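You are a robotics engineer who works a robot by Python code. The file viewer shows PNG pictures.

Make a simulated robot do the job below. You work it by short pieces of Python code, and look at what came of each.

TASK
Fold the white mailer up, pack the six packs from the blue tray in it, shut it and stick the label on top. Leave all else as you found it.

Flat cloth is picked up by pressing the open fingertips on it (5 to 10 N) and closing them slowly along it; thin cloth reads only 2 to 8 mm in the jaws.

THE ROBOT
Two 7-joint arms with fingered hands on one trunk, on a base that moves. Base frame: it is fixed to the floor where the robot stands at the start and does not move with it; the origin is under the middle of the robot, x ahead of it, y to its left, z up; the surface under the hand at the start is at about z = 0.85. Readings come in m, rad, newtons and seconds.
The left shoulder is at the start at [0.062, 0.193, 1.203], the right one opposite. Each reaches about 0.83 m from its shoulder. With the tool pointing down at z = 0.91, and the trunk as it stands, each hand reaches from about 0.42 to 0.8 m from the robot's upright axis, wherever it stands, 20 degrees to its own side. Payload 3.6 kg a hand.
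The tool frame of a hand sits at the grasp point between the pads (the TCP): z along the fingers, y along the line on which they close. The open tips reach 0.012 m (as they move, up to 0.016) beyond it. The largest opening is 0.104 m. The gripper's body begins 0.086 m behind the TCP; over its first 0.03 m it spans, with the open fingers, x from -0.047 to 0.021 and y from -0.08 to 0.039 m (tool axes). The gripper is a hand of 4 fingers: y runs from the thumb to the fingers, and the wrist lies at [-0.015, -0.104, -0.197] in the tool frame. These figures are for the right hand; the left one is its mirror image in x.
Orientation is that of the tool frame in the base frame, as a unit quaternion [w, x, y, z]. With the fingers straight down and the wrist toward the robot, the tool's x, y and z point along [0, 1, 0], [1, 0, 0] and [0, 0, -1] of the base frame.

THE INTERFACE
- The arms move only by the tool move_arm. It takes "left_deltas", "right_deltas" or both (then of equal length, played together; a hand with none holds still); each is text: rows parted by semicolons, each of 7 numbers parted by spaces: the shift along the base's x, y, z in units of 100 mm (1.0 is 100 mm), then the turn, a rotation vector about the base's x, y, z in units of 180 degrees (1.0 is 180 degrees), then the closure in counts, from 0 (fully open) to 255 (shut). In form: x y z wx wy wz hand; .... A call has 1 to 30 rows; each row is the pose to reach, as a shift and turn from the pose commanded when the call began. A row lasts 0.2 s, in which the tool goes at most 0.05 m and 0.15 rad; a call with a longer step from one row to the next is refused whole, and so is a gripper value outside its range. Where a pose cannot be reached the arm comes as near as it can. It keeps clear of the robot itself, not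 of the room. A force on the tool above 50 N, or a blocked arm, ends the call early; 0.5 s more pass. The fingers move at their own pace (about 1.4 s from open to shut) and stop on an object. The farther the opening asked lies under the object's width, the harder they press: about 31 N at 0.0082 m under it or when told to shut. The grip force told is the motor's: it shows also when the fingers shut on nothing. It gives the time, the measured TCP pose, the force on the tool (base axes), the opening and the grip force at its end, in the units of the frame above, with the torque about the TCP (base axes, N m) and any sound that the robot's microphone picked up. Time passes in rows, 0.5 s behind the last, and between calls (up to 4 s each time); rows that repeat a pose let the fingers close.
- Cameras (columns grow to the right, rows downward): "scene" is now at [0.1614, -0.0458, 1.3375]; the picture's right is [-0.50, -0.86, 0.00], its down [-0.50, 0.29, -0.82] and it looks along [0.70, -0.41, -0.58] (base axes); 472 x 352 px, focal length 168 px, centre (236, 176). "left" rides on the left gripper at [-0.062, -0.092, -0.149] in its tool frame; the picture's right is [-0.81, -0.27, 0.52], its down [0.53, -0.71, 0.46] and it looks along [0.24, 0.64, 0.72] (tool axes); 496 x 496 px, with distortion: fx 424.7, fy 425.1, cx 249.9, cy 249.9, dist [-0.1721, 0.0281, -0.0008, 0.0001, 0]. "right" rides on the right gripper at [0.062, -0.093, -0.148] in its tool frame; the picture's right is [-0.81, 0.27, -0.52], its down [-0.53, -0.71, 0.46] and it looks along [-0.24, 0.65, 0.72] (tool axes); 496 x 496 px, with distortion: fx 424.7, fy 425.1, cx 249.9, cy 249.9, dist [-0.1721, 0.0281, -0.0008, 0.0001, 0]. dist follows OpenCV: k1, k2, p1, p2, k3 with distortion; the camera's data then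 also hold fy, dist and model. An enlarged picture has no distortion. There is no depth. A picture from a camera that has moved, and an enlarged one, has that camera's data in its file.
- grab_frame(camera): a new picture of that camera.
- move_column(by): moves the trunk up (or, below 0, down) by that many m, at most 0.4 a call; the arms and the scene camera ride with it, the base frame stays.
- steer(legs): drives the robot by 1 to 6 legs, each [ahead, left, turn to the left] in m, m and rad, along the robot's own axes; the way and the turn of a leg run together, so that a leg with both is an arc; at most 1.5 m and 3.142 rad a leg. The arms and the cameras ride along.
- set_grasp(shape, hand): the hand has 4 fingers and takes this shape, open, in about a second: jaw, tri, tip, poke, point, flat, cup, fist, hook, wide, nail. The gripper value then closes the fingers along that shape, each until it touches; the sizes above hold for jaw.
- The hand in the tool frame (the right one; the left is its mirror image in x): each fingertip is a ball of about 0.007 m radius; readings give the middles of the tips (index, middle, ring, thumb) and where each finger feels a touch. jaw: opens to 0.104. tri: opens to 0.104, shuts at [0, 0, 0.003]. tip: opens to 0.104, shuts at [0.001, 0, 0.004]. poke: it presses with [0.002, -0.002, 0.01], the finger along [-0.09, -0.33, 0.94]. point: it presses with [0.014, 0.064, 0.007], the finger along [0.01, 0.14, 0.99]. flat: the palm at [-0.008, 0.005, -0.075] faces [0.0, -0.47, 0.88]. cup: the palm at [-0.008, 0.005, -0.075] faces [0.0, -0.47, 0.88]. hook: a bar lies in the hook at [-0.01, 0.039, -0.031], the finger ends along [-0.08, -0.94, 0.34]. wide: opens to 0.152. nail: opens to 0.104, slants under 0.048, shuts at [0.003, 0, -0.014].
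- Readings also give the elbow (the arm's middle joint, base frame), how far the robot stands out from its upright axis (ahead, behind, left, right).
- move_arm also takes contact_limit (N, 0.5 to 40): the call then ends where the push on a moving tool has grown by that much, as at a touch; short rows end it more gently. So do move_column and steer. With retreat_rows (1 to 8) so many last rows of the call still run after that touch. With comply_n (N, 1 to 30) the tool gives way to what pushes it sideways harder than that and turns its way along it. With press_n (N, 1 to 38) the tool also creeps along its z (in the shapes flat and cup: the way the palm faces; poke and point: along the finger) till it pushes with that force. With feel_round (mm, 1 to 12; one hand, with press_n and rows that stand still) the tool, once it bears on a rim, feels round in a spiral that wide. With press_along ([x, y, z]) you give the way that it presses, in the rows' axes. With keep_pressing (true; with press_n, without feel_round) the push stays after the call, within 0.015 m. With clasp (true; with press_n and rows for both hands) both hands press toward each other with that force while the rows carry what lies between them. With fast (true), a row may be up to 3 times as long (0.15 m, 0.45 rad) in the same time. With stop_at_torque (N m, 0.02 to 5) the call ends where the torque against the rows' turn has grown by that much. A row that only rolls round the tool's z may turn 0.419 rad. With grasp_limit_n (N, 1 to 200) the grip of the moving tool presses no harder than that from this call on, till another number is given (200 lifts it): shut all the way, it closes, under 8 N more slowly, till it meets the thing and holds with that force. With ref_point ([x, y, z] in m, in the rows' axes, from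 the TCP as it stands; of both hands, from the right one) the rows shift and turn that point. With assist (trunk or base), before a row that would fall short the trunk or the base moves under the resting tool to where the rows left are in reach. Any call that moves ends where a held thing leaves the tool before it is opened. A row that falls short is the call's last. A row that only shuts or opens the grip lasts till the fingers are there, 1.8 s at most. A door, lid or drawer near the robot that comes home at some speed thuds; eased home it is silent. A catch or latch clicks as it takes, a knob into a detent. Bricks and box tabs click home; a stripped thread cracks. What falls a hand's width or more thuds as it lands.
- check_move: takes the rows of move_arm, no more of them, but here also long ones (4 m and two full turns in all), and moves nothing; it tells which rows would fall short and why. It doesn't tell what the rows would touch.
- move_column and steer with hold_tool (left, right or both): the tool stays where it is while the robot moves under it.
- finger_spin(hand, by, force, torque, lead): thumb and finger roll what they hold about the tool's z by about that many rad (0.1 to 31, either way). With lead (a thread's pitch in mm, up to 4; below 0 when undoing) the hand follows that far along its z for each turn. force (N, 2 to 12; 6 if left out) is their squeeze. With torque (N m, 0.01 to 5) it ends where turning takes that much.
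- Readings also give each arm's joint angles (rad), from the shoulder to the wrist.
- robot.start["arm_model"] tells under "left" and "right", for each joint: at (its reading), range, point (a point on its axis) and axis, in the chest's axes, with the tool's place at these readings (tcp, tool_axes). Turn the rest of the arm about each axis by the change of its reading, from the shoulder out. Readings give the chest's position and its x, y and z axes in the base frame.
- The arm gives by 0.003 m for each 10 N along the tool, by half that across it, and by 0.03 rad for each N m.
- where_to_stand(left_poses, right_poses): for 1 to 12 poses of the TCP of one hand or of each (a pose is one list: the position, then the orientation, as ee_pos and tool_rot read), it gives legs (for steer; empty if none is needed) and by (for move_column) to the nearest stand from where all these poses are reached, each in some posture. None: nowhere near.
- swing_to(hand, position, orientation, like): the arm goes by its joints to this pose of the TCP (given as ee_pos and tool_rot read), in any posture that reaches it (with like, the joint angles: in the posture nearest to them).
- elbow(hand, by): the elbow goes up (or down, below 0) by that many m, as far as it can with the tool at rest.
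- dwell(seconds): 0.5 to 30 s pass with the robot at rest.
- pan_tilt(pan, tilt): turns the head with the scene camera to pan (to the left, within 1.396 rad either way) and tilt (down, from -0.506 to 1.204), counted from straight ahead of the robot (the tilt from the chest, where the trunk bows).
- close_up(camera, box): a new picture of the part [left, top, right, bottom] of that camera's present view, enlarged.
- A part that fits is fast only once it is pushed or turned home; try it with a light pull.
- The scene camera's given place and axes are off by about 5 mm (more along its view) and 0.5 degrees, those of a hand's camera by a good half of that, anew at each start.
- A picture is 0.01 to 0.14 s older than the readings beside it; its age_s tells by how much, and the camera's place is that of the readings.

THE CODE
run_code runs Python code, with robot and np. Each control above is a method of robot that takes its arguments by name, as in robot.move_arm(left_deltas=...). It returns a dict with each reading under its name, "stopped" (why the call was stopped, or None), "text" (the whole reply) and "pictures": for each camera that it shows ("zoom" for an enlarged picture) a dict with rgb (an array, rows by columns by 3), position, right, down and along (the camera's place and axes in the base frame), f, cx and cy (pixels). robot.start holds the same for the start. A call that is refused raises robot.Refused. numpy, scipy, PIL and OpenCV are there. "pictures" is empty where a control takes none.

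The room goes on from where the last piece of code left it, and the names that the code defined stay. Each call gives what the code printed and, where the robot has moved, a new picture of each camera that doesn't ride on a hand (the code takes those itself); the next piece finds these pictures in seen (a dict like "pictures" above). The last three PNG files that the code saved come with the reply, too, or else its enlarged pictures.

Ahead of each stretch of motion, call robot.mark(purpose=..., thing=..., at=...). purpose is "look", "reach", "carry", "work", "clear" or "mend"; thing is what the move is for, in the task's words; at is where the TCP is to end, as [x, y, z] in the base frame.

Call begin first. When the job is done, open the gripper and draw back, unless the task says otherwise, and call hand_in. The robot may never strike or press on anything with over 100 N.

Request:
begin()

```text
The code runs in /workdir/runs/start0.
time: 0.0
left_ee_pos: [0.5263, -0.0187, 1.0346]
left_tool_rot: [0.0, 0.707, 0.707, 0.0]
left_contact_force: [-0.6, 0.5, 0.9]
left_wrist_torque: [0.04, 0.0, 0.01]
left_width: 0.1037
left_gripper_force: 0.1
left_shape: jaw
left_fingertips: [[-0.006, 0.0582, 0.0031], [0.0115, 0.0589, 0.0038], [0.0285, 0.0599, -0.0004], [-0.0001, -0.0594, 0.0026]]
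left_joint angles: [1.445, 0.113, -0.812, 1.834, 0.368, -1.986, 0.916]
left_elbow: [0.3383, 0.2053, 1.053]
right_ee_pos: [0.3679, -0.3959, 1.0442]
right_tool_rot: [0.001, 0.707, 0.707, 0.0]
right_contact_force: [0.2, 0.3, -0.3]
right_wrist_torque: [0.02, -0.02, 0.0]
right_width: 0.1035
right_gripper_force: 0.0
right_shape: jaw
right_fingertips: [[0.006, 0.0584, 0.003], [-0.0107, 0.0585, 0.0048], [-0.0278, 0.0577, -0.0007], [-0.0003, -0.0601, 0.0027]]
right_joint angles: [0.492, 2.56, -0.689, 2.297, 0.044, 0.04, 2.229]
right_elbow: [0.0722, -0.3814, 1.4557]
trunk travel left (down, up): [-0.434, 0.102]
robot x, y, heading: [0.0041, -0.0015, -0.003]
stands out: [0.603, 0.26, 0.274, 0.492]
chest position: [0.0445, -0.0002, 1.212]
chest axes: [[0.906, 0.0, -0.4233], [0.0, 1.0, 0.0], [0.4233, 0.0, 0.906]]
head pan, tilt: [-0.529, 0.616]
at 0 s; pictures: scene
```

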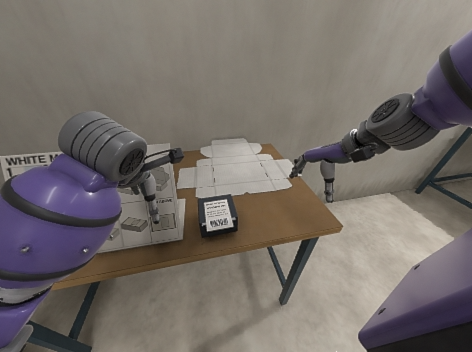

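```python
import numpy as np, json
from PIL import Image
print({k:(v if k not in('pictures',) else list(v.keys())) for k,v in robot.start.items() if k!='text'})
def sv(p,name,scale=1):
    im=Image.fromarray(p['rgb'].astype(np.uint8))
    if scale!=1: im=im.resize((int(im.width*scale),int(im.height*scale)),Image.LANCZOS)
    im.save(name)
L=robot.grab_frame(camera='left')['pictures']; R=robot.grab_frame(camera='right')['pictures']
print(L.keys(), {k:v for k,v in L['left'].items() if k!='rgb'})
sv(L['left'],'l.png',2); sv(R['right'],'r.png',2)
z=robot.close_up(camera='scene',box=[150,110,330,245])['pictures']
print({k:v for k,v in z['zoom'].items() if k!='rgb'}, z['zoom']['rgb'].shape)
sv(z['zoom'],'z.png',1)
```

```text
{'stopped': None, 'time': 0.0, 'left_ee_pos': [0.5263, -0.0187, 1.0346], 'left_tool_rot': [0.0, 0.707, 0.707, 0.0], 'left_contact_force': [-0.6, 0.5, 0.9], 'left_wrist_torque': [0.04, 0.0, 0.01], 'left_width': 0.1037, 'left_gripper_force': 0.1, 'left_shape': 'jaw', 'left_fingertips': [[-0.006, 0.0582, 0.0031], [0.0115, 0.0589, 0.0038], [0.0285, 0.0599, -0.0004], [-0.0001, -0.0594, 0.0026]], 'left_joint angles': [1.445, 0.113, -0.812, 1.834, 0.368, -1.986, 0.916], 'left_elbow': [0.3383, 0.2053, 1.053], 'right_ee_pos': [0.3679, -0.3959, 1.0442], 'right_tool_rot': [0.001, 0.707, 0.707, 0.0], 'right_contact_force': [0.2, 0.3, -0.3], 'right_wrist_torque': [0.02, -0.02, 0.0], 'right_width': 0.1035, 'right_gripper_force': 0.0, 'right_shape': 'jaw', 'right_fingertips': [[0.006, 0.0584, 0.003], [-0.0107, 0.0585, 0.0048], [-0.0278, 0.0577, -0.0007], [-0.0003, -0.0601, 0.0027]], 'right_joint angles': [0.492, 2.56, -0.689, 2.297, 0.044, 0.04, 2.229], 'right_elbow': [0.0722, -0.3814, 1.4557], 'trunk travel left (down, up)': [-0.434, 0.102], 'robot x, y, heading': [0.0041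, -0.0015, -0.003], 'stands out': [0.603, 0.26, 0.274, 0.492], 'chest position': [0.0445, -0.0002, 1.212], 'chest axes': [[0.906, 0.0, -0.4233], [0.0, 1.0, 0.0], [0.4233, 0.0, 0.906]], 'head pan, tilt': [-0.529, 0.616], 'pictures': ['scene', 'right', 'left'], 'arm_model': {'left': {'at': [1.44478, 0.11345, -0.81228, 1.83486, 0.36879, -1.98618, 0.91665], 'range': [[-1.15192, 2.96706], [-0.40143, 2.56563], [-2.56563, 2.56563], [0.03491, 2.51327], [-2.86234, 2.86234], [-2.00713, 2.00713], [-3.00197, 3.00197]], 'point': [[0.02, 0.1246, 0.0], [0.02, 0.1926, 0.0], [0.1123, 0.2032, -0.0117], [0.3324, 0.2069, -0.0194], [0.3527, 0.1377, 0.045], [0.3341, -0.0044, 0.1785], [0.3826, -0.0044, 0.1527]], 'axis': [[0.0, -1.0, 0.0], [0.1257, 0.0, 0.9921], [-0.9857, -0.1132, 0.1249], [-0.014, -0.6835, -0.7298], [0.0951, 0.7257, -0.6814], [-0.3719, -0.609, -0.7005], [-0.8832, -0.0001, 0.4689]], 'slides': [False, False, False, False, False, False, False], 'tcp': [0.5122, -0.0194, 0.044], 'tool_axes': [[-0.0004, 1.0, -0.0006], [0.9061, 0.0006, 0.4232], [0.4232, -0.0004, -0.9061]]}, 'right': {'at': [0.49271, 2.56005, -0.68853, 2.29773, 0.04346, 0.04014, 2.22913], 'range': [[-1.15192, 2.96706], [-0.40143, 2.56563], [-2.56563, 2.56563], [0.03491, 2.51327], [-2.86234, 2.86234], [-2.00713, 2.00713], [-3.00197, 3.00197]], 'point': [[0.02, -0.1246, 0.0], [0.02, -0.1926, 0.0], [-0.017, -0.244, 0.0689], [-0.0787, -0.3795, 0.2314], [0.0115, -0.4047, 0.2074], [0.1867, -0.4109, 0.1201], [0.2353, -0.4109, 0.0943]], 'axis': [[0.0, -1.0, 0.0], [-0.881, 0.0, -0.4731], [-0.3953, -0.5494, 0.7362], [0.3591, 0.6452, 0.6743], [0.8944, -0.0317, -0.4461], [0.3704, 0.6115, 0.6992], [0.8837, 0.0001, -0.4681]], 'slides': [False, False, False, False, False, False, False], 'tcp': [0.3649, -0.3959, -0.0143], 'tool_axes':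 [[0.0001, 1.0, 0.0003], [0.9057, -0.0002, 0.424], [0.424, 0.0003, -0.9057]]}}}
dict_keys(['left']) {'position': array([ 0.4347, -0.0821,  1.1841]), 'right': array([-0.2759, -0.8117, -0.515 ]), 'down': array([-0.7121,  0.5324, -0.4576]), 'along': array([ 0.6456,  0.2406, -0.7248]), 'f': 424.7, 'cx': 249.9, 'cy': 249.9, 'fy': 425.1, 'dist': array([-1.721e-01,  2.810e-02, -8.000e-04,  1.000e-04,  0.000e+00]), 'model': 'radial', 'age_s': 0.043}
{'position': array([ 0.1614, -0.0458,  1.3375]), 'right': array([-0.5048, -0.8632,  0.    ]), 'down': array([-0.4989,  0.2917, -0.8161]), 'along': array([ 0.7045, -0.412 , -0.5779]), 'f': 439.3, 'cx': 225.6, 'cy': 172.1, 'age_s': 0.03} (352, 472, 3)
at 0 s; pictures: l.png, r.png, z.png
```

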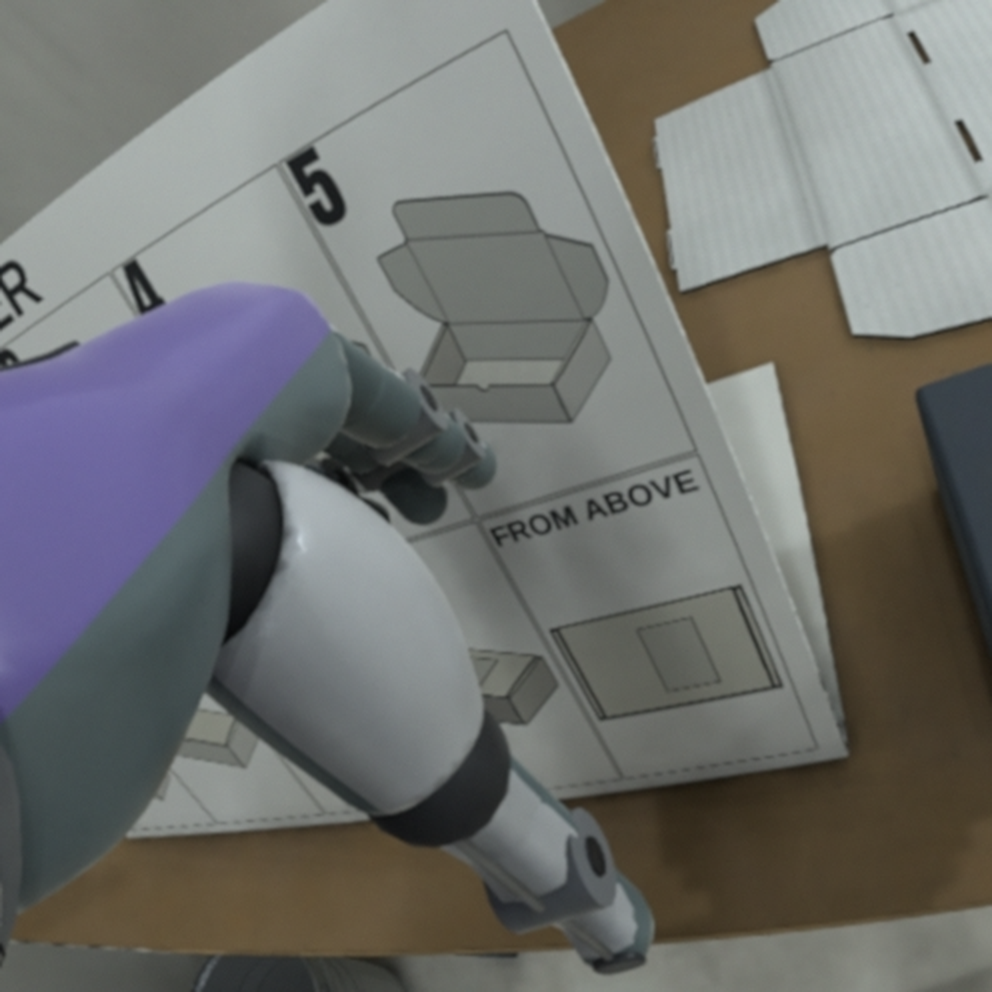

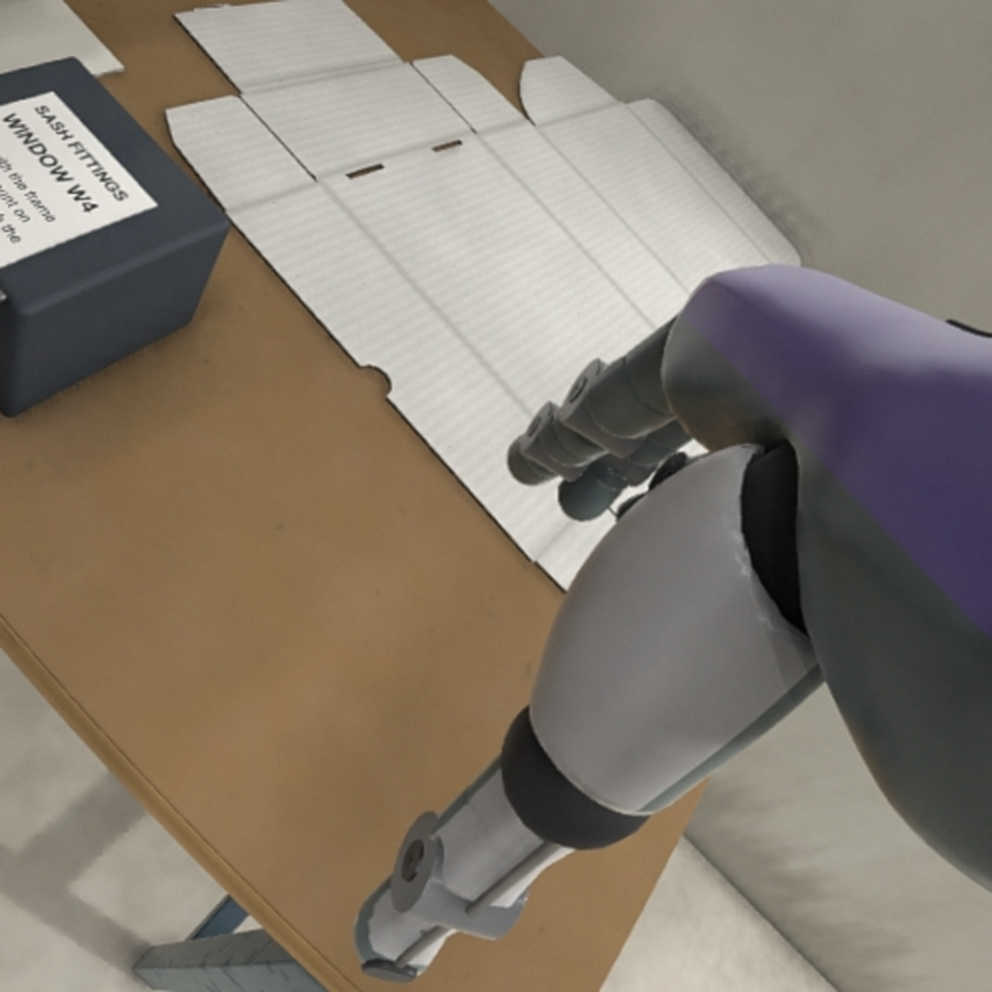

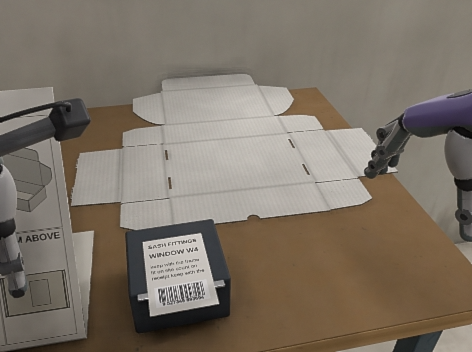

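```python
def zoom(cam,box,name=None,scale=2):
    z=robot.close_up(camera=cam,box=[int(b) for b in box])['pictures']['zoom']
    if name: sv(z,name,scale)
    return z
S0=robot.grab_frame(camera='scene')['pictures']['scene']
Z0=zoom('scene',[170,125,300,222],'z0.png',2)
Z1=zoom('scene',[0,130,200,280],'z1.png',2)
robot.mark(purpose='look',thing='blue tray and instruction sheet',at=[0.5263,-0.0187,1.0346])
r=robot.pan_tilt(pan=0.45,tilt=0.45)
print(r['text'])
```

```text
time: 1.6
left_ee_pos: [0.5263, -0.0187, 1.0346]
left_tool_rot: [0.0, 0.707, 0.707, 0.0]
left_contact_force: [0.8, -0.4, 0.0]
left_wrist_torque: [0.02, -0.01, -0.03]
left_width: 0.1037
left_gripper_force: 0.1
left_shape: jaw
left_fingertips: [[-0.006, 0.0582, 0.0031], [0.0115, 0.0589, 0.0038], [0.0285, 0.0599, -0.0004], [-0.0001, -0.0594, 0.0026]]
left_joint angles: [1.445, 0.113, -0.812, 1.834, 0.368, -1.986, 0.916]
left_elbow: [0.3383, 0.2053, 1.053]
right_ee_pos: [0.3679, -0.3959, 1.0442]
right_tool_rot: [0.001, 0.707, 0.707, 0.0]
right_contact_force: [0.0, 0.1, 0.8]
right_wrist_torque: [-0.01, -0.01, 0.0]
right_width: 0.1035
right_gripper_force: 0.2
right_shape: jaw
right_fingertips: [[0.006, 0.0584, 0.003], [-0.0107, 0.0585, 0.0048], [-0.0278, 0.0577, -0.0007], [-0.0003, -0.0601, 0.0027]]
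right_joint angles: [0.492, 2.56, -0.689, 2.297, 0.044, 0.04, 2.229]
right_elbow: [0.0715, -0.3791, 1.4538]
trunk travel left (down, up): [-0.434, 0.102]
robot x, y, heading: [0.0041, -0.0015, -0.003]
stands out: [0.603, 0.26, 0.274, 0.492]
chest position: [0.0445, -0.0002, 1.212]
chest axes: [[0.906, 0.0, -0.4233], [0.0, 1.0, 0.0], [0.4233, 0.0, 0.906]]
head pan, tilt: [0.452, 0.449]
at 2 s; pictures: scene, z0.png, z1.png
```

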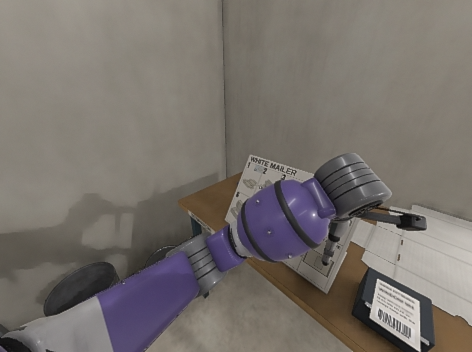

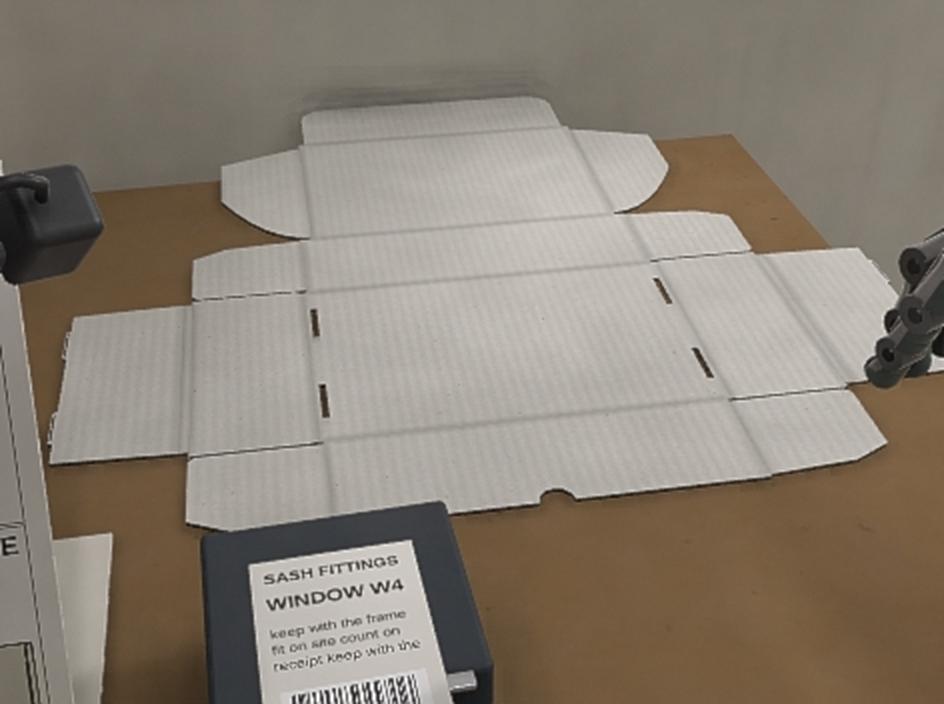

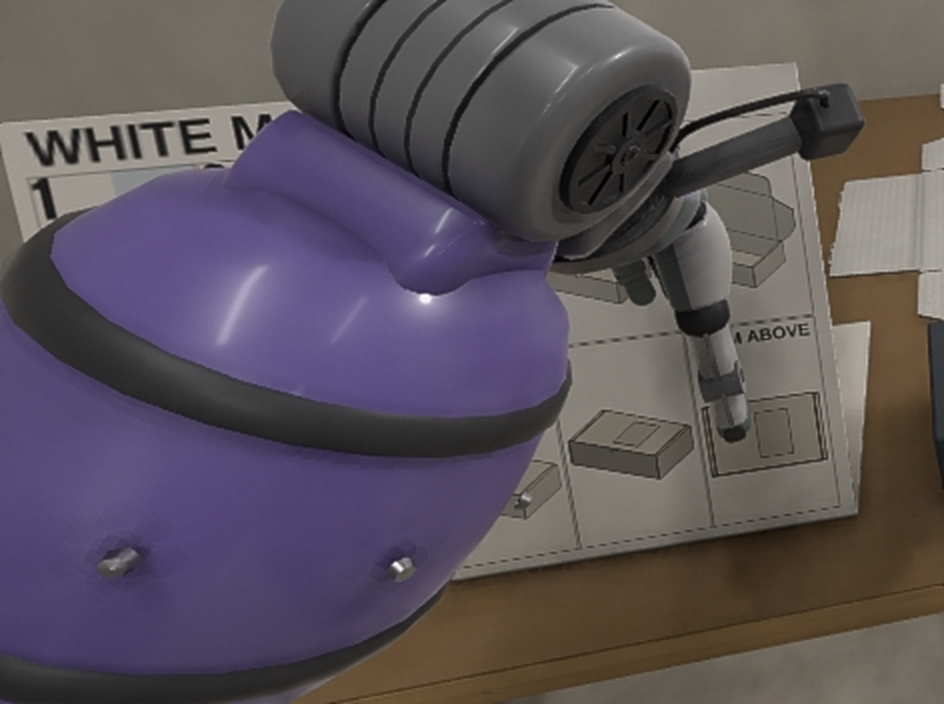

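```python
import cv2
def ray(p,u,v):
    if 'dist' in p and p.get('dist') is not None:
        K=np.array([[p['f'],0,p['cx']],[0,p.get('fy',p['f']),p['cy']],[0,0,1]])
        x,y=cv2.undistortPointsIter(np.array([[[u,v]]],float),K,np.array(p['dist'],float),None,None,(3,50,1e-9))[0,0]
    else:
        x=(u-p['cx'])/p['f']; y=(v-p['cy'])/p['f']
    d=np.array(p['along'])+x*np.array(p['right'])+y*np.array(p['down'])
    return np.array(p['position']),d/np.linalg.norm(d)
def bp(p,u,v,z=0.85,s=1):
    o,d=ray(p,u/s,v/s); t=(z-o[2])/d[2]; return o+t*d
def proj(p,X):
    X=np.atleast_2d(X)-np.array(p['position'])
    c=np.stack([X@p['right'],X@p['down'],X@p['along']],1)
    x=c[:,0]/c[:,2]; y=c[:,1]/c[:,2]
    if 'dist' in p and p.get('dist') is not None:
        k1,k2,p1,p2,k3=p['dist']; r2=x*x+y*y; f=1+k1*r2+k2*r2*r2+k3*r2**3
        x,y=x*f+2*p1*x*y+p2*(r2+2*x*x), y*f+p1*(r2+2*y*y)+2*p2*x*y
    return np.stack([p['f']*x+p['cx'],p.get('fy',p['f'])*y+p['cy']],1)
np.set_printoptions(precision=4,suppress=True,linewidth=150)
for n,(u,v) in dict(baseFL=(324,443),baseFR=(731,399),baseBL=(305,291),baseBR=(655,261),frontL=(333,527),frontR=(772,475),backL=(309,239),backR=(616,213),lidL=(302,145),lidR=(566,126),tuckL=(303,113),tuckR=(545,97),sideL=(50,463),sideLb=(73,318),tabBR=(733,134),).items():
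    print(n,bp(Z0,u,v,0.853,2))
for n,(u,v) in dict(tFR=(342,226),tFL=(62,283),tBR=(271,143)).items(): print(n,bp(S0,u,v))
S1=seen['scene']
for n,(u,v) in dict(tFL=(179,201),tBL=(240,175),cardBR=(327,293)).items(): print(n,bp(S1,u,v))
zoom('scene',[160,130,330,260],'z1.png',2)
zoom('scene',[310,190,472,352],'z2.png',2)
```

```text
baseFL [ 0.7328 -0.2663  0.853 ]
baseFR [ 0.6392 -0.5187  0.853 ]
baseBL [ 0.9077 -0.33    0.853 ]
baseBR [ 0.8104 -0.5851  0.853 ]
frontL [ 0.6589 -0.2385  0.853 ]
frontR [ 0.5659 -0.4898  0.853 ]
backL [ 0.9798 -0.3651  0.853 ]
backR [ 0.8909 -0.6051  0.853 ]
lidL [ 1.1466 -0.4318  0.853 ]
lidR [ 1.0585 -0.6664  0.853 ]
tuckL [ 1.2134 -0.462   0.853 ]
tuckR [ 1.1275 -0.6871  0.853 ]
sideL [ 0.8004 -0.1116  0.853 ]
sideLb [ 0.9585 -0.1687  0.853 ]
tabBR [ 0.9639 -0.7922  0.853 ]
tFR [ 0.3034 -0.5621  0.85  ]
tFL [0.5657 0.2498 0.85  ]
tBR [ 0.9746 -0.8019  0.85  ]
tFL [0.7043 0.6346 0.85  ]
tBL [1.134  0.4791 0.85  ]
cardBR [ 0.5364 -0.0649  0.85  ]
at 2 s; pictures: z1.png, z2.png
```

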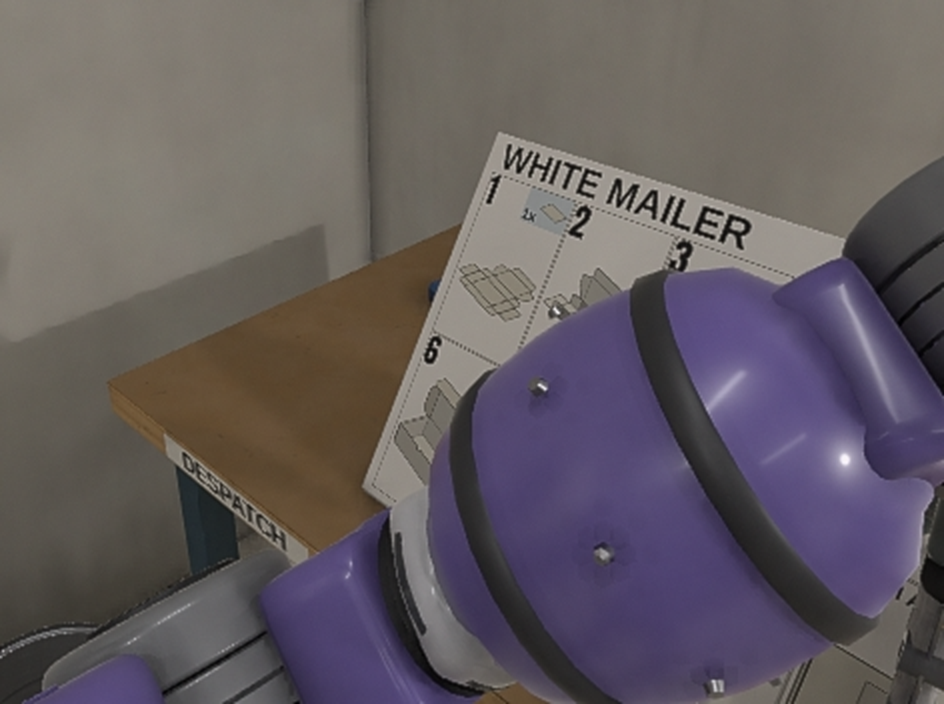

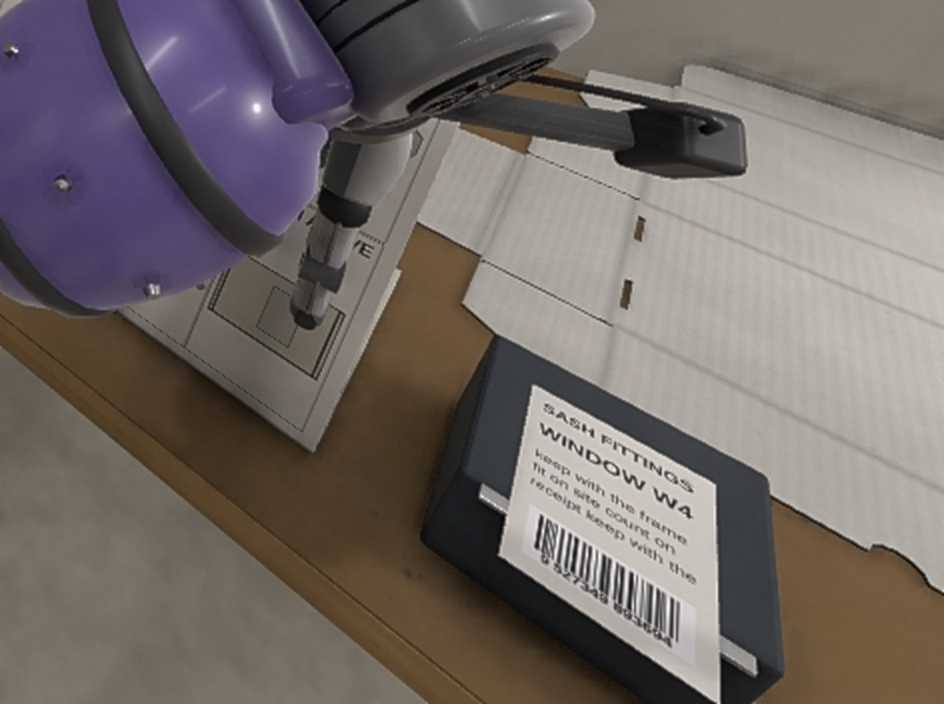

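```python
A=zoom('right',[60,0,220,160],'a.png',2)
B=zoom('right',[200,0,420,220],'b.png',2)
C=zoom('left',[310,0,496,186],'c.png',2)
```

```text
at 2 s; pictures: a.png, b.png, c.png
```

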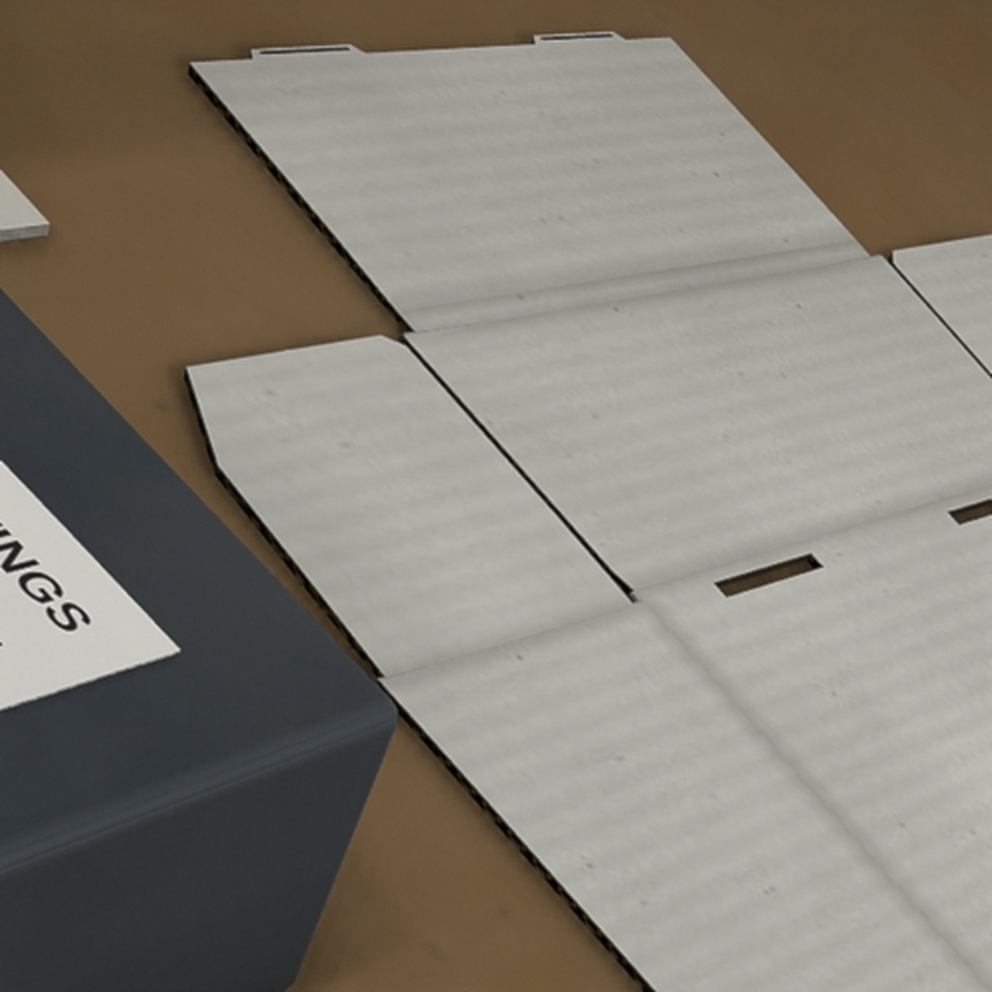

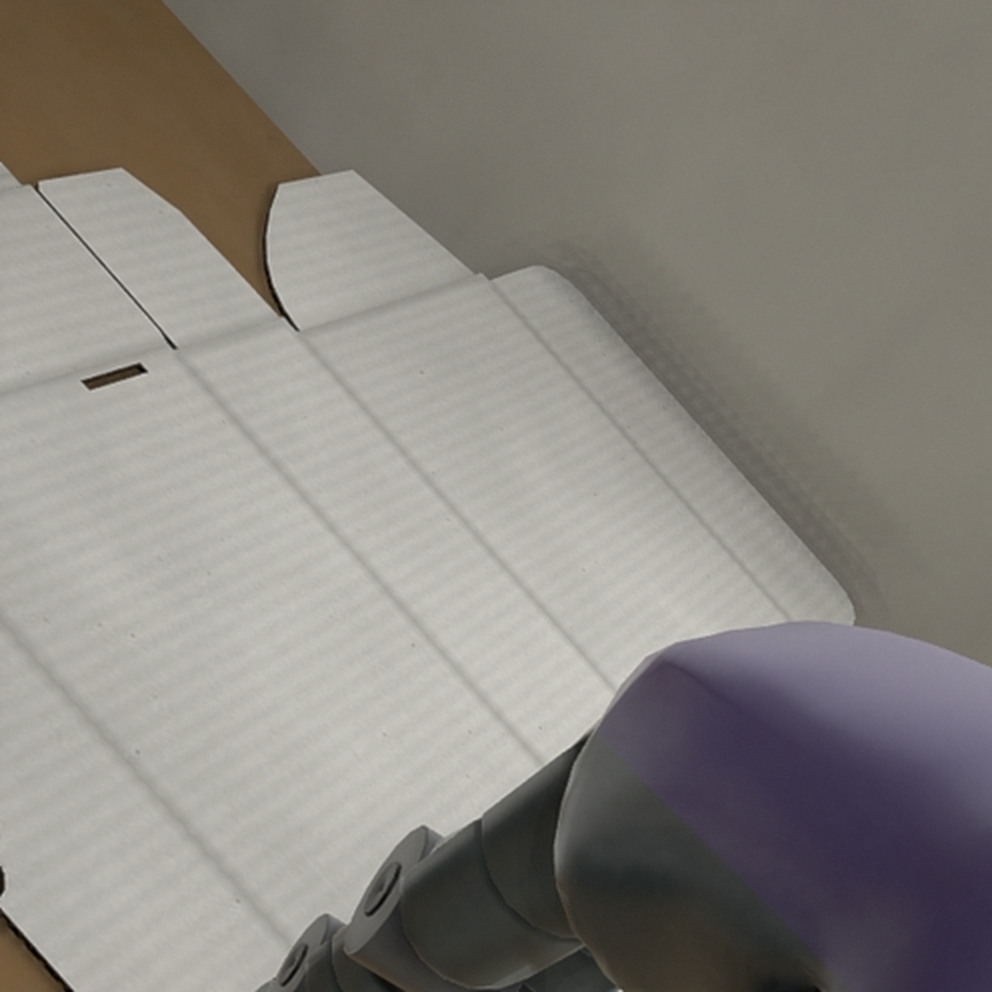

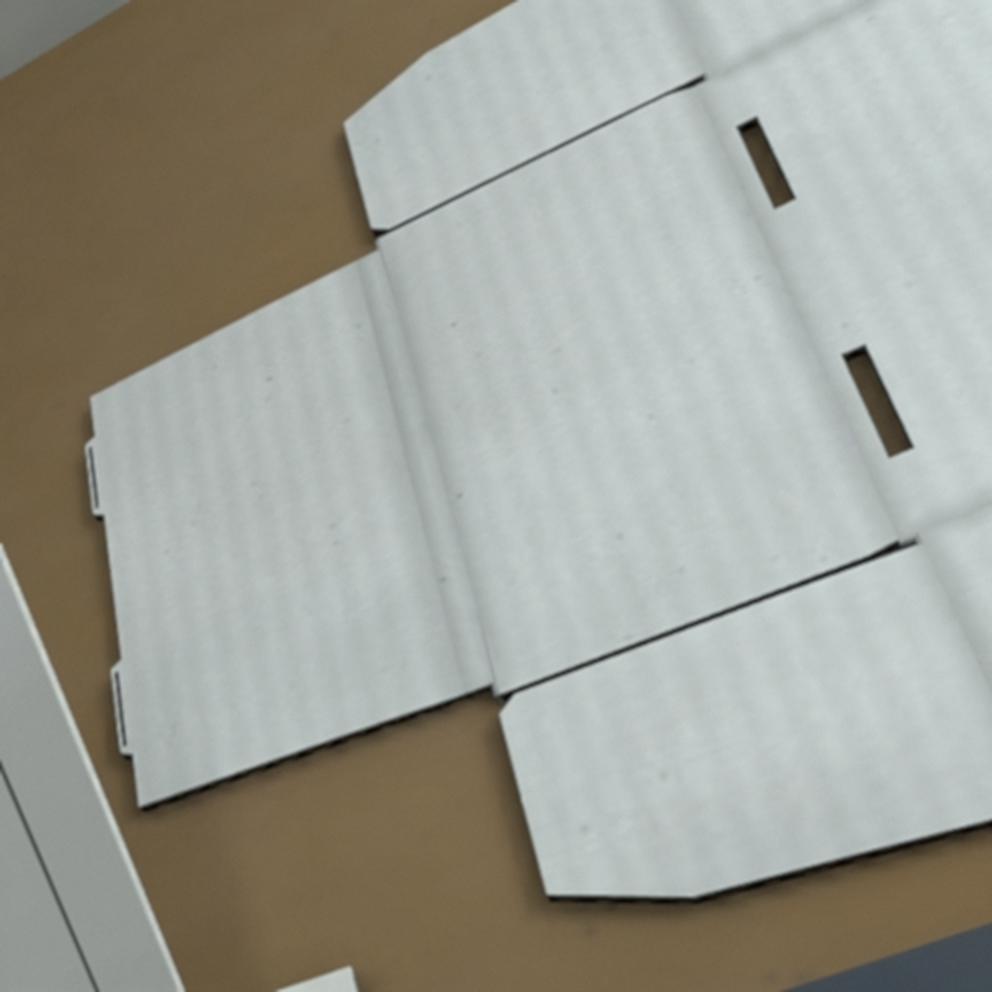

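```python
def tri(obs):
    M=np.zeros((3,3)); b=np.zeros(3); rs=[]
    for p,u,v,s in obs:
        o,d=ray(p,u/s,v/s); P=np.eye(3)-np.outer(d,d); M+=P; b+=P@o; rs.append((o,P))
    X=np.linalg.solve(M,b)
    return X,[round(float(np.linalg.norm(P@(X-o))),4) for o,P in rs]
pts={'innerF':[(A,190,63,2),(C,140,806,2),(Z0,50,463,2)],
'innerB':[(A,670,38,2),(C,91,399,2),(Z0,73,318,2)],
'earF':[(A,186,367,2),(C,547,895,2),(Z0,187,523,2)],
'earF2':[(A,217,467,2),(C,696,897,2)],
'outerF':[(A,404,333,2),(C,495,696,2),(Z0,188,456,2)],
'outerB':[(A,884,255,2),(C,376,238,2),(Z0,192,301,2)],
'slot1a':[(A,716,582,2),(C,890,457,2)],
'slot1b':[(A,822,566,2),(C,864,346,2)],
'earB':[(B,122,168,2),(C,344,124,2),(Z0,193,260,2)],
'earB2':[(B,184,213,2),(C,427,53,2)],
'flapL1':[(B,279,184,2),(Z0,221,205,2)],
'flapL2':[(B,352,171,2),(Z0,221,166,2)],
'lidL':[(B,483,274,2),(Z0,302,145,2)],
'backL':[(B,299,331,2),(Z0,309,239,2)],
}
for k,o in pts.items(): print(k,*tri(o), tri(o[:2])[0])
```

```text
innerF [ 0.7809 -0.1113  0.8593] [0.005, 0.0024, 0.0069] [ 0.778  -0.1122  0.8572]
innerB [ 0.935  -0.1672  0.8574] [0.0055, 0.0037, 0.0086] [ 0.9284 -0.1682  0.8563]
earF [ 0.6902 -0.1643  0.8596] [0.0043, 0.0008, 0.0049] [ 0.6896 -0.1645  0.8567]
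earF2 [ 0.6695 -0.1837  0.8567] [0.002, 0.002] [ 0.6695 -0.1837  0.8567]
outerF [ 0.7461 -0.185   0.8591] [0.0047, 0.0018, 0.0063] [ 0.7449 -0.1854  0.856 ]
outerB [ 0.9136 -0.2473  0.8579] [0.0056, 0.003, 0.0083] [ 0.9092 -0.2476  0.8557]
slot1a [ 0.7387 -0.271   0.8563] [0.0016, 0.0016] [ 0.7387 -0.271   0.8563]
slot1b [ 0.7699 -0.2871  0.8561] [0.0017, 0.0017] [ 0.7699 -0.2871  0.8561]
earB [ 0.9682 -0.2673  0.858 ] [0.0059, 0.0035, 0.009] [ 0.9628 -0.2673  0.8558]
earB2 [ 0.9675 -0.2957  0.855 ] [0.0014, 0.0014] [ 0.9675 -0.2957  0.855 ]
flapL1 [ 1.059  -0.32    0.8528] [0.0063, 0.0063] [ 1.059  -0.32    0.8528]
flapL2 [ 1.1228 -0.344   0.8535] [0.0086, 0.0086] [ 1.1228 -0.344   0.8535]
lidL [ 1.1207 -0.4206  0.8567] [0.0084, 0.0084] [ 1.1207 -0.4206  0.8567]
backL [ 0.9667 -0.3596  0.8531] [0.0068, 0.0068] [ 0.9667 -0.3596  0.8531]
at 2 s; pictures: none, as the robot has not moved
```

```python
from scipy.spatial.transform import Rotation as Rot
from scipy.optimize import least_squares
AM=robot.start['arm_model']
def q2R(q): return Rot.from_quat([q[1],q[2],q[3],q[0]]).as_matrix()
def R2q(R):
    q=Rot.from_matrix(R).as_quat(); return [float(q[3]),float(q[0]),float(q[1]),float(q[2])]
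def rod(a,t):
    K=np.array([[0,-a[2],a[1]],[a[2],0,-a[0]],[-a[1],a[0],0]]); return np.eye(3)+np.sin(t)*K+(1-np.cos(t))*K@K
for h in AM:
    m=AM[h]; m['P']=np.array(m['point']); m['A']=np.array(m['axis']); m['A']/=np.linalg.norm(m['A'],axis=1)[:,None]
    m['R0']=Rot.from_matrix(np.array(m['tool_axes']).T).as_matrix(); m['q0']=np.array(m['at']); m['rg']=np.array(m['range'])
def fk(h,q,chest):
    m=AM[h]; cp,cR=chest; R=cR.copy(); t=cp.copy(); pts=[]; axs=[]
    for i in range(7):
        pts.append(R@m['P'][i]+t); axs.append(R@m['A'][i])
        Ri=rod(m['A'][i],q[i]-m['q0'][i]); t=t+R@(m['P'][i]-Ri@m['P'][i]); R=R@Ri
    return R@np.array(m['tcp'])+t, R@m['R0'], np.array(pts), np.array(axs)
def chest_of(r): return np.array(r['chest position']),Rot.from_matrix(np.array(r['chest axes']).T).as_matrix()
for h in ('left','right'):
    p,Rm,P,Ax=fk(h,r[h+'_joint angles'],chest_of(r)); print(p,r[h+'_ee_pos']); print(P); print((P-p)@Rm, Ax@Rm)
zoom('right',[160,390,280,496],'a.png',2)
zoom('right',[240,170,350,280],'b.png',2)
```

```text
[ 0.5274 -0.0196  1.0352] [0.5263, -0.0187, 1.0346]
[[ 0.0626  0.1244  1.2035]
 [ 0.0626  0.1924  1.2035]
 [ 0.1413  0.203   1.1539]
 [ 0.3375  0.2066  1.0538]
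 [ 0.3832  0.1374  1.1035]
 [ 0.4229 -0.0047  1.2324]
 [ 0.456  -0.0047  1.1885]]
[[ 0.1444 -0.4646 -0.1685]
 [ 0.2124 -0.4646 -0.1685]
 [ 0.2229 -0.3859 -0.1188]
 [ 0.2263 -0.1897 -0.0187]
 [ 0.1571 -0.1441 -0.0684]
 [ 0.015  -0.1044 -0.1972]
 [ 0.015  -0.0714 -0.1533]] [[-1.     -0.0009  0.0001]
 [-0.0006  0.5338 -0.8456]
 [-0.1121 -0.8403 -0.5304]
 [-0.6834 -0.3223  0.6551]
 [ 0.7258 -0.2023  0.6575]
 [-0.609  -0.6335  0.4773]
 [-0.     -0.6018 -0.7986]]
[ 0.369  -0.3965  1.0444] [0.3679, -0.3959, 1.0442]
[[ 0.0626 -0.1248  1.2035]
 [ 0.0626 -0.1928  1.2035]
 [ 0.0583 -0.2442  1.2816]
 [ 0.0713 -0.3797  1.4549]
 [ 0.1428 -0.405   1.395 ]
 [ 0.2645 -0.4113  1.2417]
 [ 0.2976 -0.4114  1.1977]]
[[ 0.2713 -0.3067 -0.1592]
 [ 0.2033 -0.3066 -0.1592]
 [ 0.1519 -0.3108 -0.2373]
 [ 0.0164 -0.2976 -0.4106]
 [-0.0088 -0.2261 -0.3506]
 [-0.015  -0.1044 -0.1973]
 [-0.015  -0.0713 -0.1533]] [[-1.      0.0013 -0.0001]
 [-0.0013 -0.9985  0.0546]
 [-0.5494 -0.0449 -0.8343]
 [ 0.6458  0.6108 -0.4581]
 [-0.0317  0.6208  0.7833]
 [ 0.6117  0.6318 -0.4761]
 [ 0.      0.6019  0.7986]]
at 2 s; pictures: a.png, b.png
```

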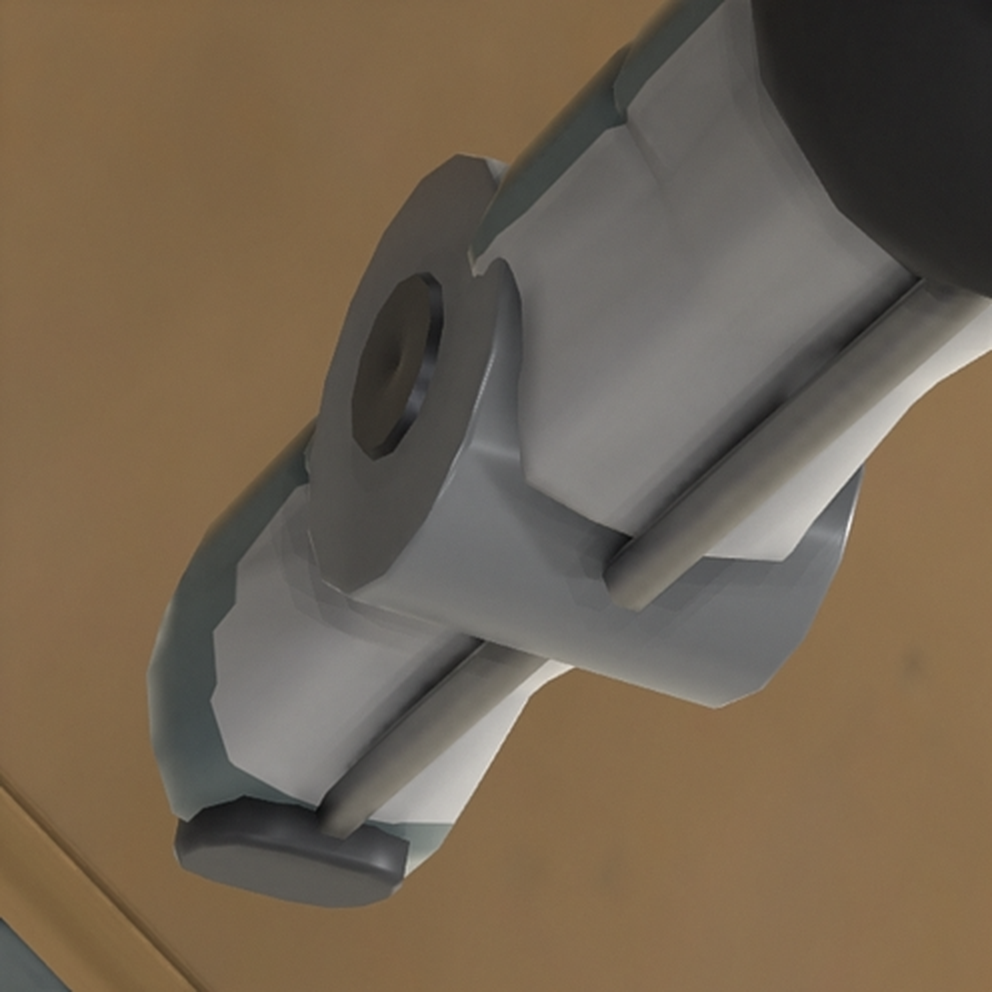

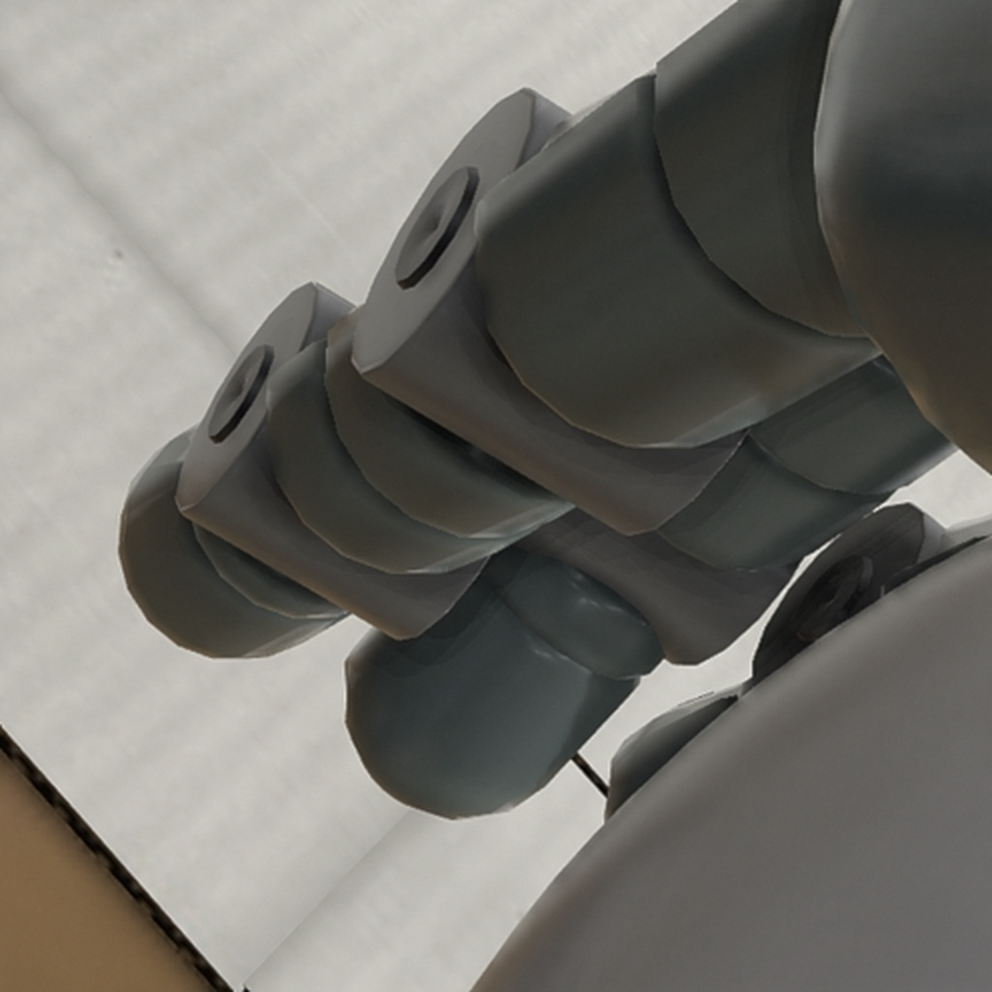

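```python
Z2=zoom('scene',[160,130,330,260]); Z3=zoom('scene',[310,190,472,352])
Lf=L['left']; Rf=R['right']
cBL=bp(Z2,363,488,0.853,2); cBR=bp(Z1,857,514,0.853,2); print('card BL,BR',cBL,cBR, bp(Lf,848,756,0.853,2))
e=(cBL-cBR); e/=np.linalg.norm(e); print('card dir',np.degrees(np.arctan2(-e[0],e[1])))
def onplane(p,u,v,s,P0,n):
    o,d=ray(p,u/s,v/s); return o+d*((P0-o)@n)/(d@n)
cTR=onplane(Z1,797,64,2,cBR,e); cTL=onplane(Z2,499,132,2,cBL,e); print('card top',cTR,cTL)
print('disp back-left top',tri([(Rf,75,57,2),(Lf,917,388,2),(Z0,202,537,2)]))
print('disp back-right top',tri([(Rf,229,222,2),(Z0,445,502,2)]))
print('label TL',tri([(Rf,53,92,2),(Z0,249,565,2)]))
print('label TR',tri([(Rf,158,205,2),(Z0,412,540,2)]))
print('foot',tri([(Rf,123,69,2),(Lf,773,364,2),(Z0,112,534,2)]))
for n,(u,v) in dict(f1=(0,622),f2=(350,960),r1=(706,783),r2=(600,990),b1=(490,0),b2=(545,57)).items(): print(n,bp(Rf,u,v,0.85,2))
for n,(u,v) in dict(f1=(200,945),f2=(990,905),b1=(560,25),b2=(600,3)).items(): print(n,bp(Lf,u,v,0.85,2))
print(bp(Z2,108,382,0.85,2))
```

```text
card BL,BR [0.6756 0.3423 0.853 ] [ 0.5314 -0.0614  0.853 ] [ 0.5262 -0.0639  0.853 ]
card dir -19.65764664809136
card top [ 0.6726 -0.1118  1.1218] [0.8202 0.2906 1.1216]
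disp back-left top (array([ 0.6005, -0.1503,  0.929 ]), [0.0039, 0.0008, 0.0041])
disp back-right top (array([ 0.5601, -0.2607,  0.9331]), [0.0036, 0.0036])
label TL (array([ 0.5695, -0.1614,  0.9311]), [0.0038, 0.0038])
label TR (array([ 0.5443, -0.234 ,  0.9332]), [0.0035, 0.0035])
foot (array([ 0.7026, -0.1257,  0.8586]), [0.0049, 0.0018, 0.006])
f1 [ 0.3863 -0.2765  0.85  ]
f2 [ 0.3337 -0.4593  0.85  ]
r1 [ 0.49   -0.6205  0.85  ]
r2 [ 0.3635 -0.5791  0.85  ]
b1 [ 1.1154 -0.2554  0.85  ]
b2 [ 1.0847 -0.3307  0.85  ]
f1 [0.5821 0.2794 0.85  ]
f2 [ 0.4568 -0.082   0.85  ]
b1 [ 1.1442 -0.1739  0.85  ]
b2 [ 1.134  -0.2106  0.85  ]
[0.7049 0.6434 0.85  ]
at 2 s; pictures: 017_zoom.png, 018_zoom.png
```

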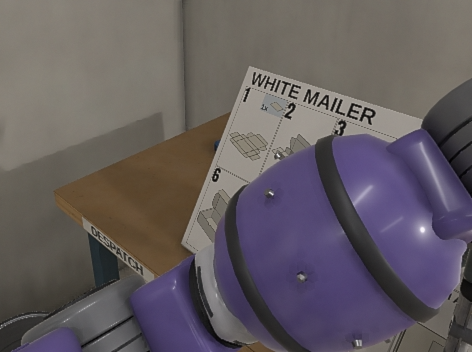

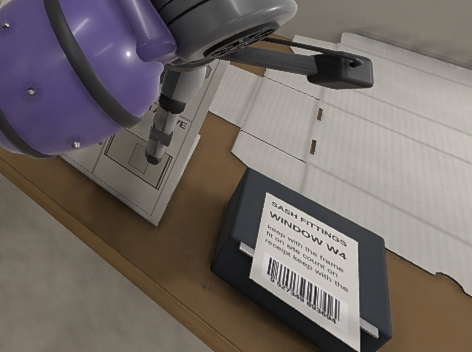

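```python
TH=np.radians(-18.7)
RT=np.array([[np.cos(TH),-np.sin(TH),0],[np.sin(TH),np.cos(TH),0],[0,0,1]])
OT=RT@np.array([0.461,-0.431,0])
def T2W(p): return np.asarray(p,float)@RT.T+OT
def W2T(p): return (np.asarray(p,float)-OT)@RT
RD=np.array([[0,1,0],[1,0,0],[0,0,-1.]]).T
def Rz(a): return rod(np.array([0,0,1.]),np.radians(a))
def Ry(a): return rod(np.array([0,1.,0]),np.radians(a))
def Rx(a): return rod(np.array([1.,0,0]),np.radians(a))
def ik(h,p,R,chest,q0,w=1e-3,iters=60,lim=0.03):
    m=AM[h]; q=np.array(q0,float).copy(); lo=m['rg'][:,0]+lim; hi=m['rg'][:,1]-lim
    q=np.clip(q,lo,hi)
    for it in range(iters):
        pp,RR,P,Ax=fk(h,q,chest)
        e=np.r_[p-pp,0.3*Rot.from_matrix(R@RR.T).as_rotvec()]
        if np.linalg.norm(e)<1e-4: break
        J=np.vstack([np.cross(Ax,pp-P).T,0.3*Ax.T])
        act=np.ones(7)
        for k in range(3):
            Ja=J*act; dq=Ja.T@np.linalg.solve(Ja@Ja.T+w*np.eye(6)*min(1,np.linalg.norm(e)*20+0.01),e)
            bad=((q<=lo+1e-9)&(dq<0))|((q>=hi-1e-9)&(dq>0))
            if not bad.any(): break
            act[bad]=0
        s=np.abs(dq).max()
        if s>0.4: dq*=0.4/s
        q=np.clip(q+dq,lo,hi)
    return q,np.linalg.norm(e)
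def margin(h,q):
    rg=AM[h]['rg']; return np.minimum(q-rg[:,0],rg[:,1]-q)
rng=np.random.default_rng(0)
def ik_all(h,p,R,chest,n=60):
    out=[]; rg=AM[h]['rg']
    for i in range(n):
        q,e=ik(h,np.array(p),R,chest,rng.uniform(rg[:,0],rg[:,1]))
        if e<1e-3: out.append(q)
    return out
ch=chest_of(r)
print(W2T(bp(Z2,432,292,0.88,2)))
for p in ([0.5,0.25,1.28],[0.65,0.1,0.87]):
    print(p)
    sols=ik_all('left',p,RD,ch,60)
    sols.sort(key=lambda q:-margin('left',q).min())
    for q in sols[:14]: print(q.round(2),margin('left',q).min().round(2),fk('left',q,ch)[2][3].round(3))
c=robot.check_move(left_deltas="-0.26 2.7 2.5 0 0 0 0"); print(c)
```

```text
[0.3146 1.1311 0.88  ]
[0.5, 0.25, 1.28]
[-0.29  2.17  1.36  1.72 -1.47  1.51 -2.41] 0.4 [0.2   0.434 1.348]
[ 2.62  0.98 -1.46  1.72  1.56 -1.65  0.73] 0.35 [0.223 0.435 1.319]
[-0.63  2.17  1.83  1.72  1.51 -1.72  0.73] 0.29 [0.234 0.434 1.306]
[ 0.15  2.34  0.7   1.72 -1.17  1.17 -2.5 ] 0.23 [0.148 0.404 1.418]
[ 0.16  2.34  0.7   1.72  1.98 -1.17  0.64] 0.22 [0.148 0.403 1.419]
[-0.75  2.2   1.99  1.72  1.45 -1.79  0.72] 0.21 [0.247 0.43  1.291]
[ 2.36  0.94 -1.11  1.72  1.43 -1.81  0.72] 0.19 [0.251 0.428 1.287]
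[ 0.2   2.38  0.62  1.72  2.04 -1.12  0.61] 0.18 [0.141 0.395 1.429]
[ 2.8   0.98 -1.71  1.72  1.65 -1.54  0.73] 0.17 [0.204 0.435 1.342]
[ 0.24  2.42  0.55  1.72 -1.06  1.07 -2.56] 0.15 [0.136 0.387 1.438]
[-0.87  2.24  2.17  1.72  1.37 -1.88  0.71] 0.13 [0.263 0.423 1.274]
[-0.88  2.24  2.18  1.72  1.36 -1.89  0.71] 0.12 [0.264 0.422 1.273]
[ 0.27  2.47  0.48  1.72  2.15 -1.02  0.55] 0.1 [0.13  0.376 1.448]
[ 2.88  0.97 -1.81  1.72  1.69 -1.49  0.73] 0.09 [0.197 0.434 1.351]
[0.65, 0.1, 0.87]
[ 1.86  0.47 -1.78  1.33  0.88 -0.93  1.18] 0.79 [0.349 0.309 1.154]
[ 1.36  0.37 -0.93  1.33  0.47 -1.24  0.74] 0.76 [0.312 0.284 1.038]
[ 1.31  0.33 -0.82  1.33  0.4  -1.28  0.67] 0.73 [0.307 0.273 1.024]
[ 1.31  0.33 -0.81  1.33  0.4  -1.28  0.67] 0.73 [0.306 0.272 1.024]
[ 1.9   0.46 -1.85  1.33  0.91 -0.9   1.21] 0.71 [0.352 0.307 1.164]
[ 1.26  0.28 -0.72  1.33  0.34 -1.3   0.61] 0.68 [0.301 0.261 1.013]
[ 1.92  0.46 -1.89  1.33  0.92 -0.88  1.23] 0.68 [0.353 0.305 1.169]
[ 1.24  0.26 -0.67  1.33  0.31 -1.31  0.57] 0.66 [0.299 0.254 1.007]
[ 1.24  0.25 -0.66  1.33  0.31 -1.31  0.57] 0.66 [0.299 0.253 1.007]
[ 1.76  0.48 -1.62  1.33 -2.33  1.   -2.04] 0.53 [0.343 0.312 1.132]
[ 1.74  0.48 -1.58  1.33 -2.35  1.01 -2.05] 0.52 [0.342 0.312 1.126]
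[ 1.14  0.08 -0.37  1.33  0.09 -1.36  0.35] 0.48 [0.284 0.206 0.982]
[ 1.13  0.06 -0.34  1.33  0.07 -1.36  0.32] 0.46 [0.283 0.201 0.981]
[ 1.65  0.48 -1.43  1.33 -2.41  1.07 -2.13] 0.45 [0.336 0.311 1.105]
{'stopped': None, 'text': 'every row is in reach\nleft fingertips at the last pose, as now bent (base frame): [[0.559, 0.245, 1.282], [0.56, 0.262, 1.281], [0.561, 0.279, 1.285], [0.442, 0.251, 1.283]]', 'every row is in reach': '', 'left fingertips at the last pose, as now bent (base frame)': [[0.559, 0.245, 1.282], [0.56, 0.262, 1.281], [0.561, 0.279, 1.285], [0.442, 0.251, 1.283]], 'pictures': {}}
at 2 s; pictures: scene
```

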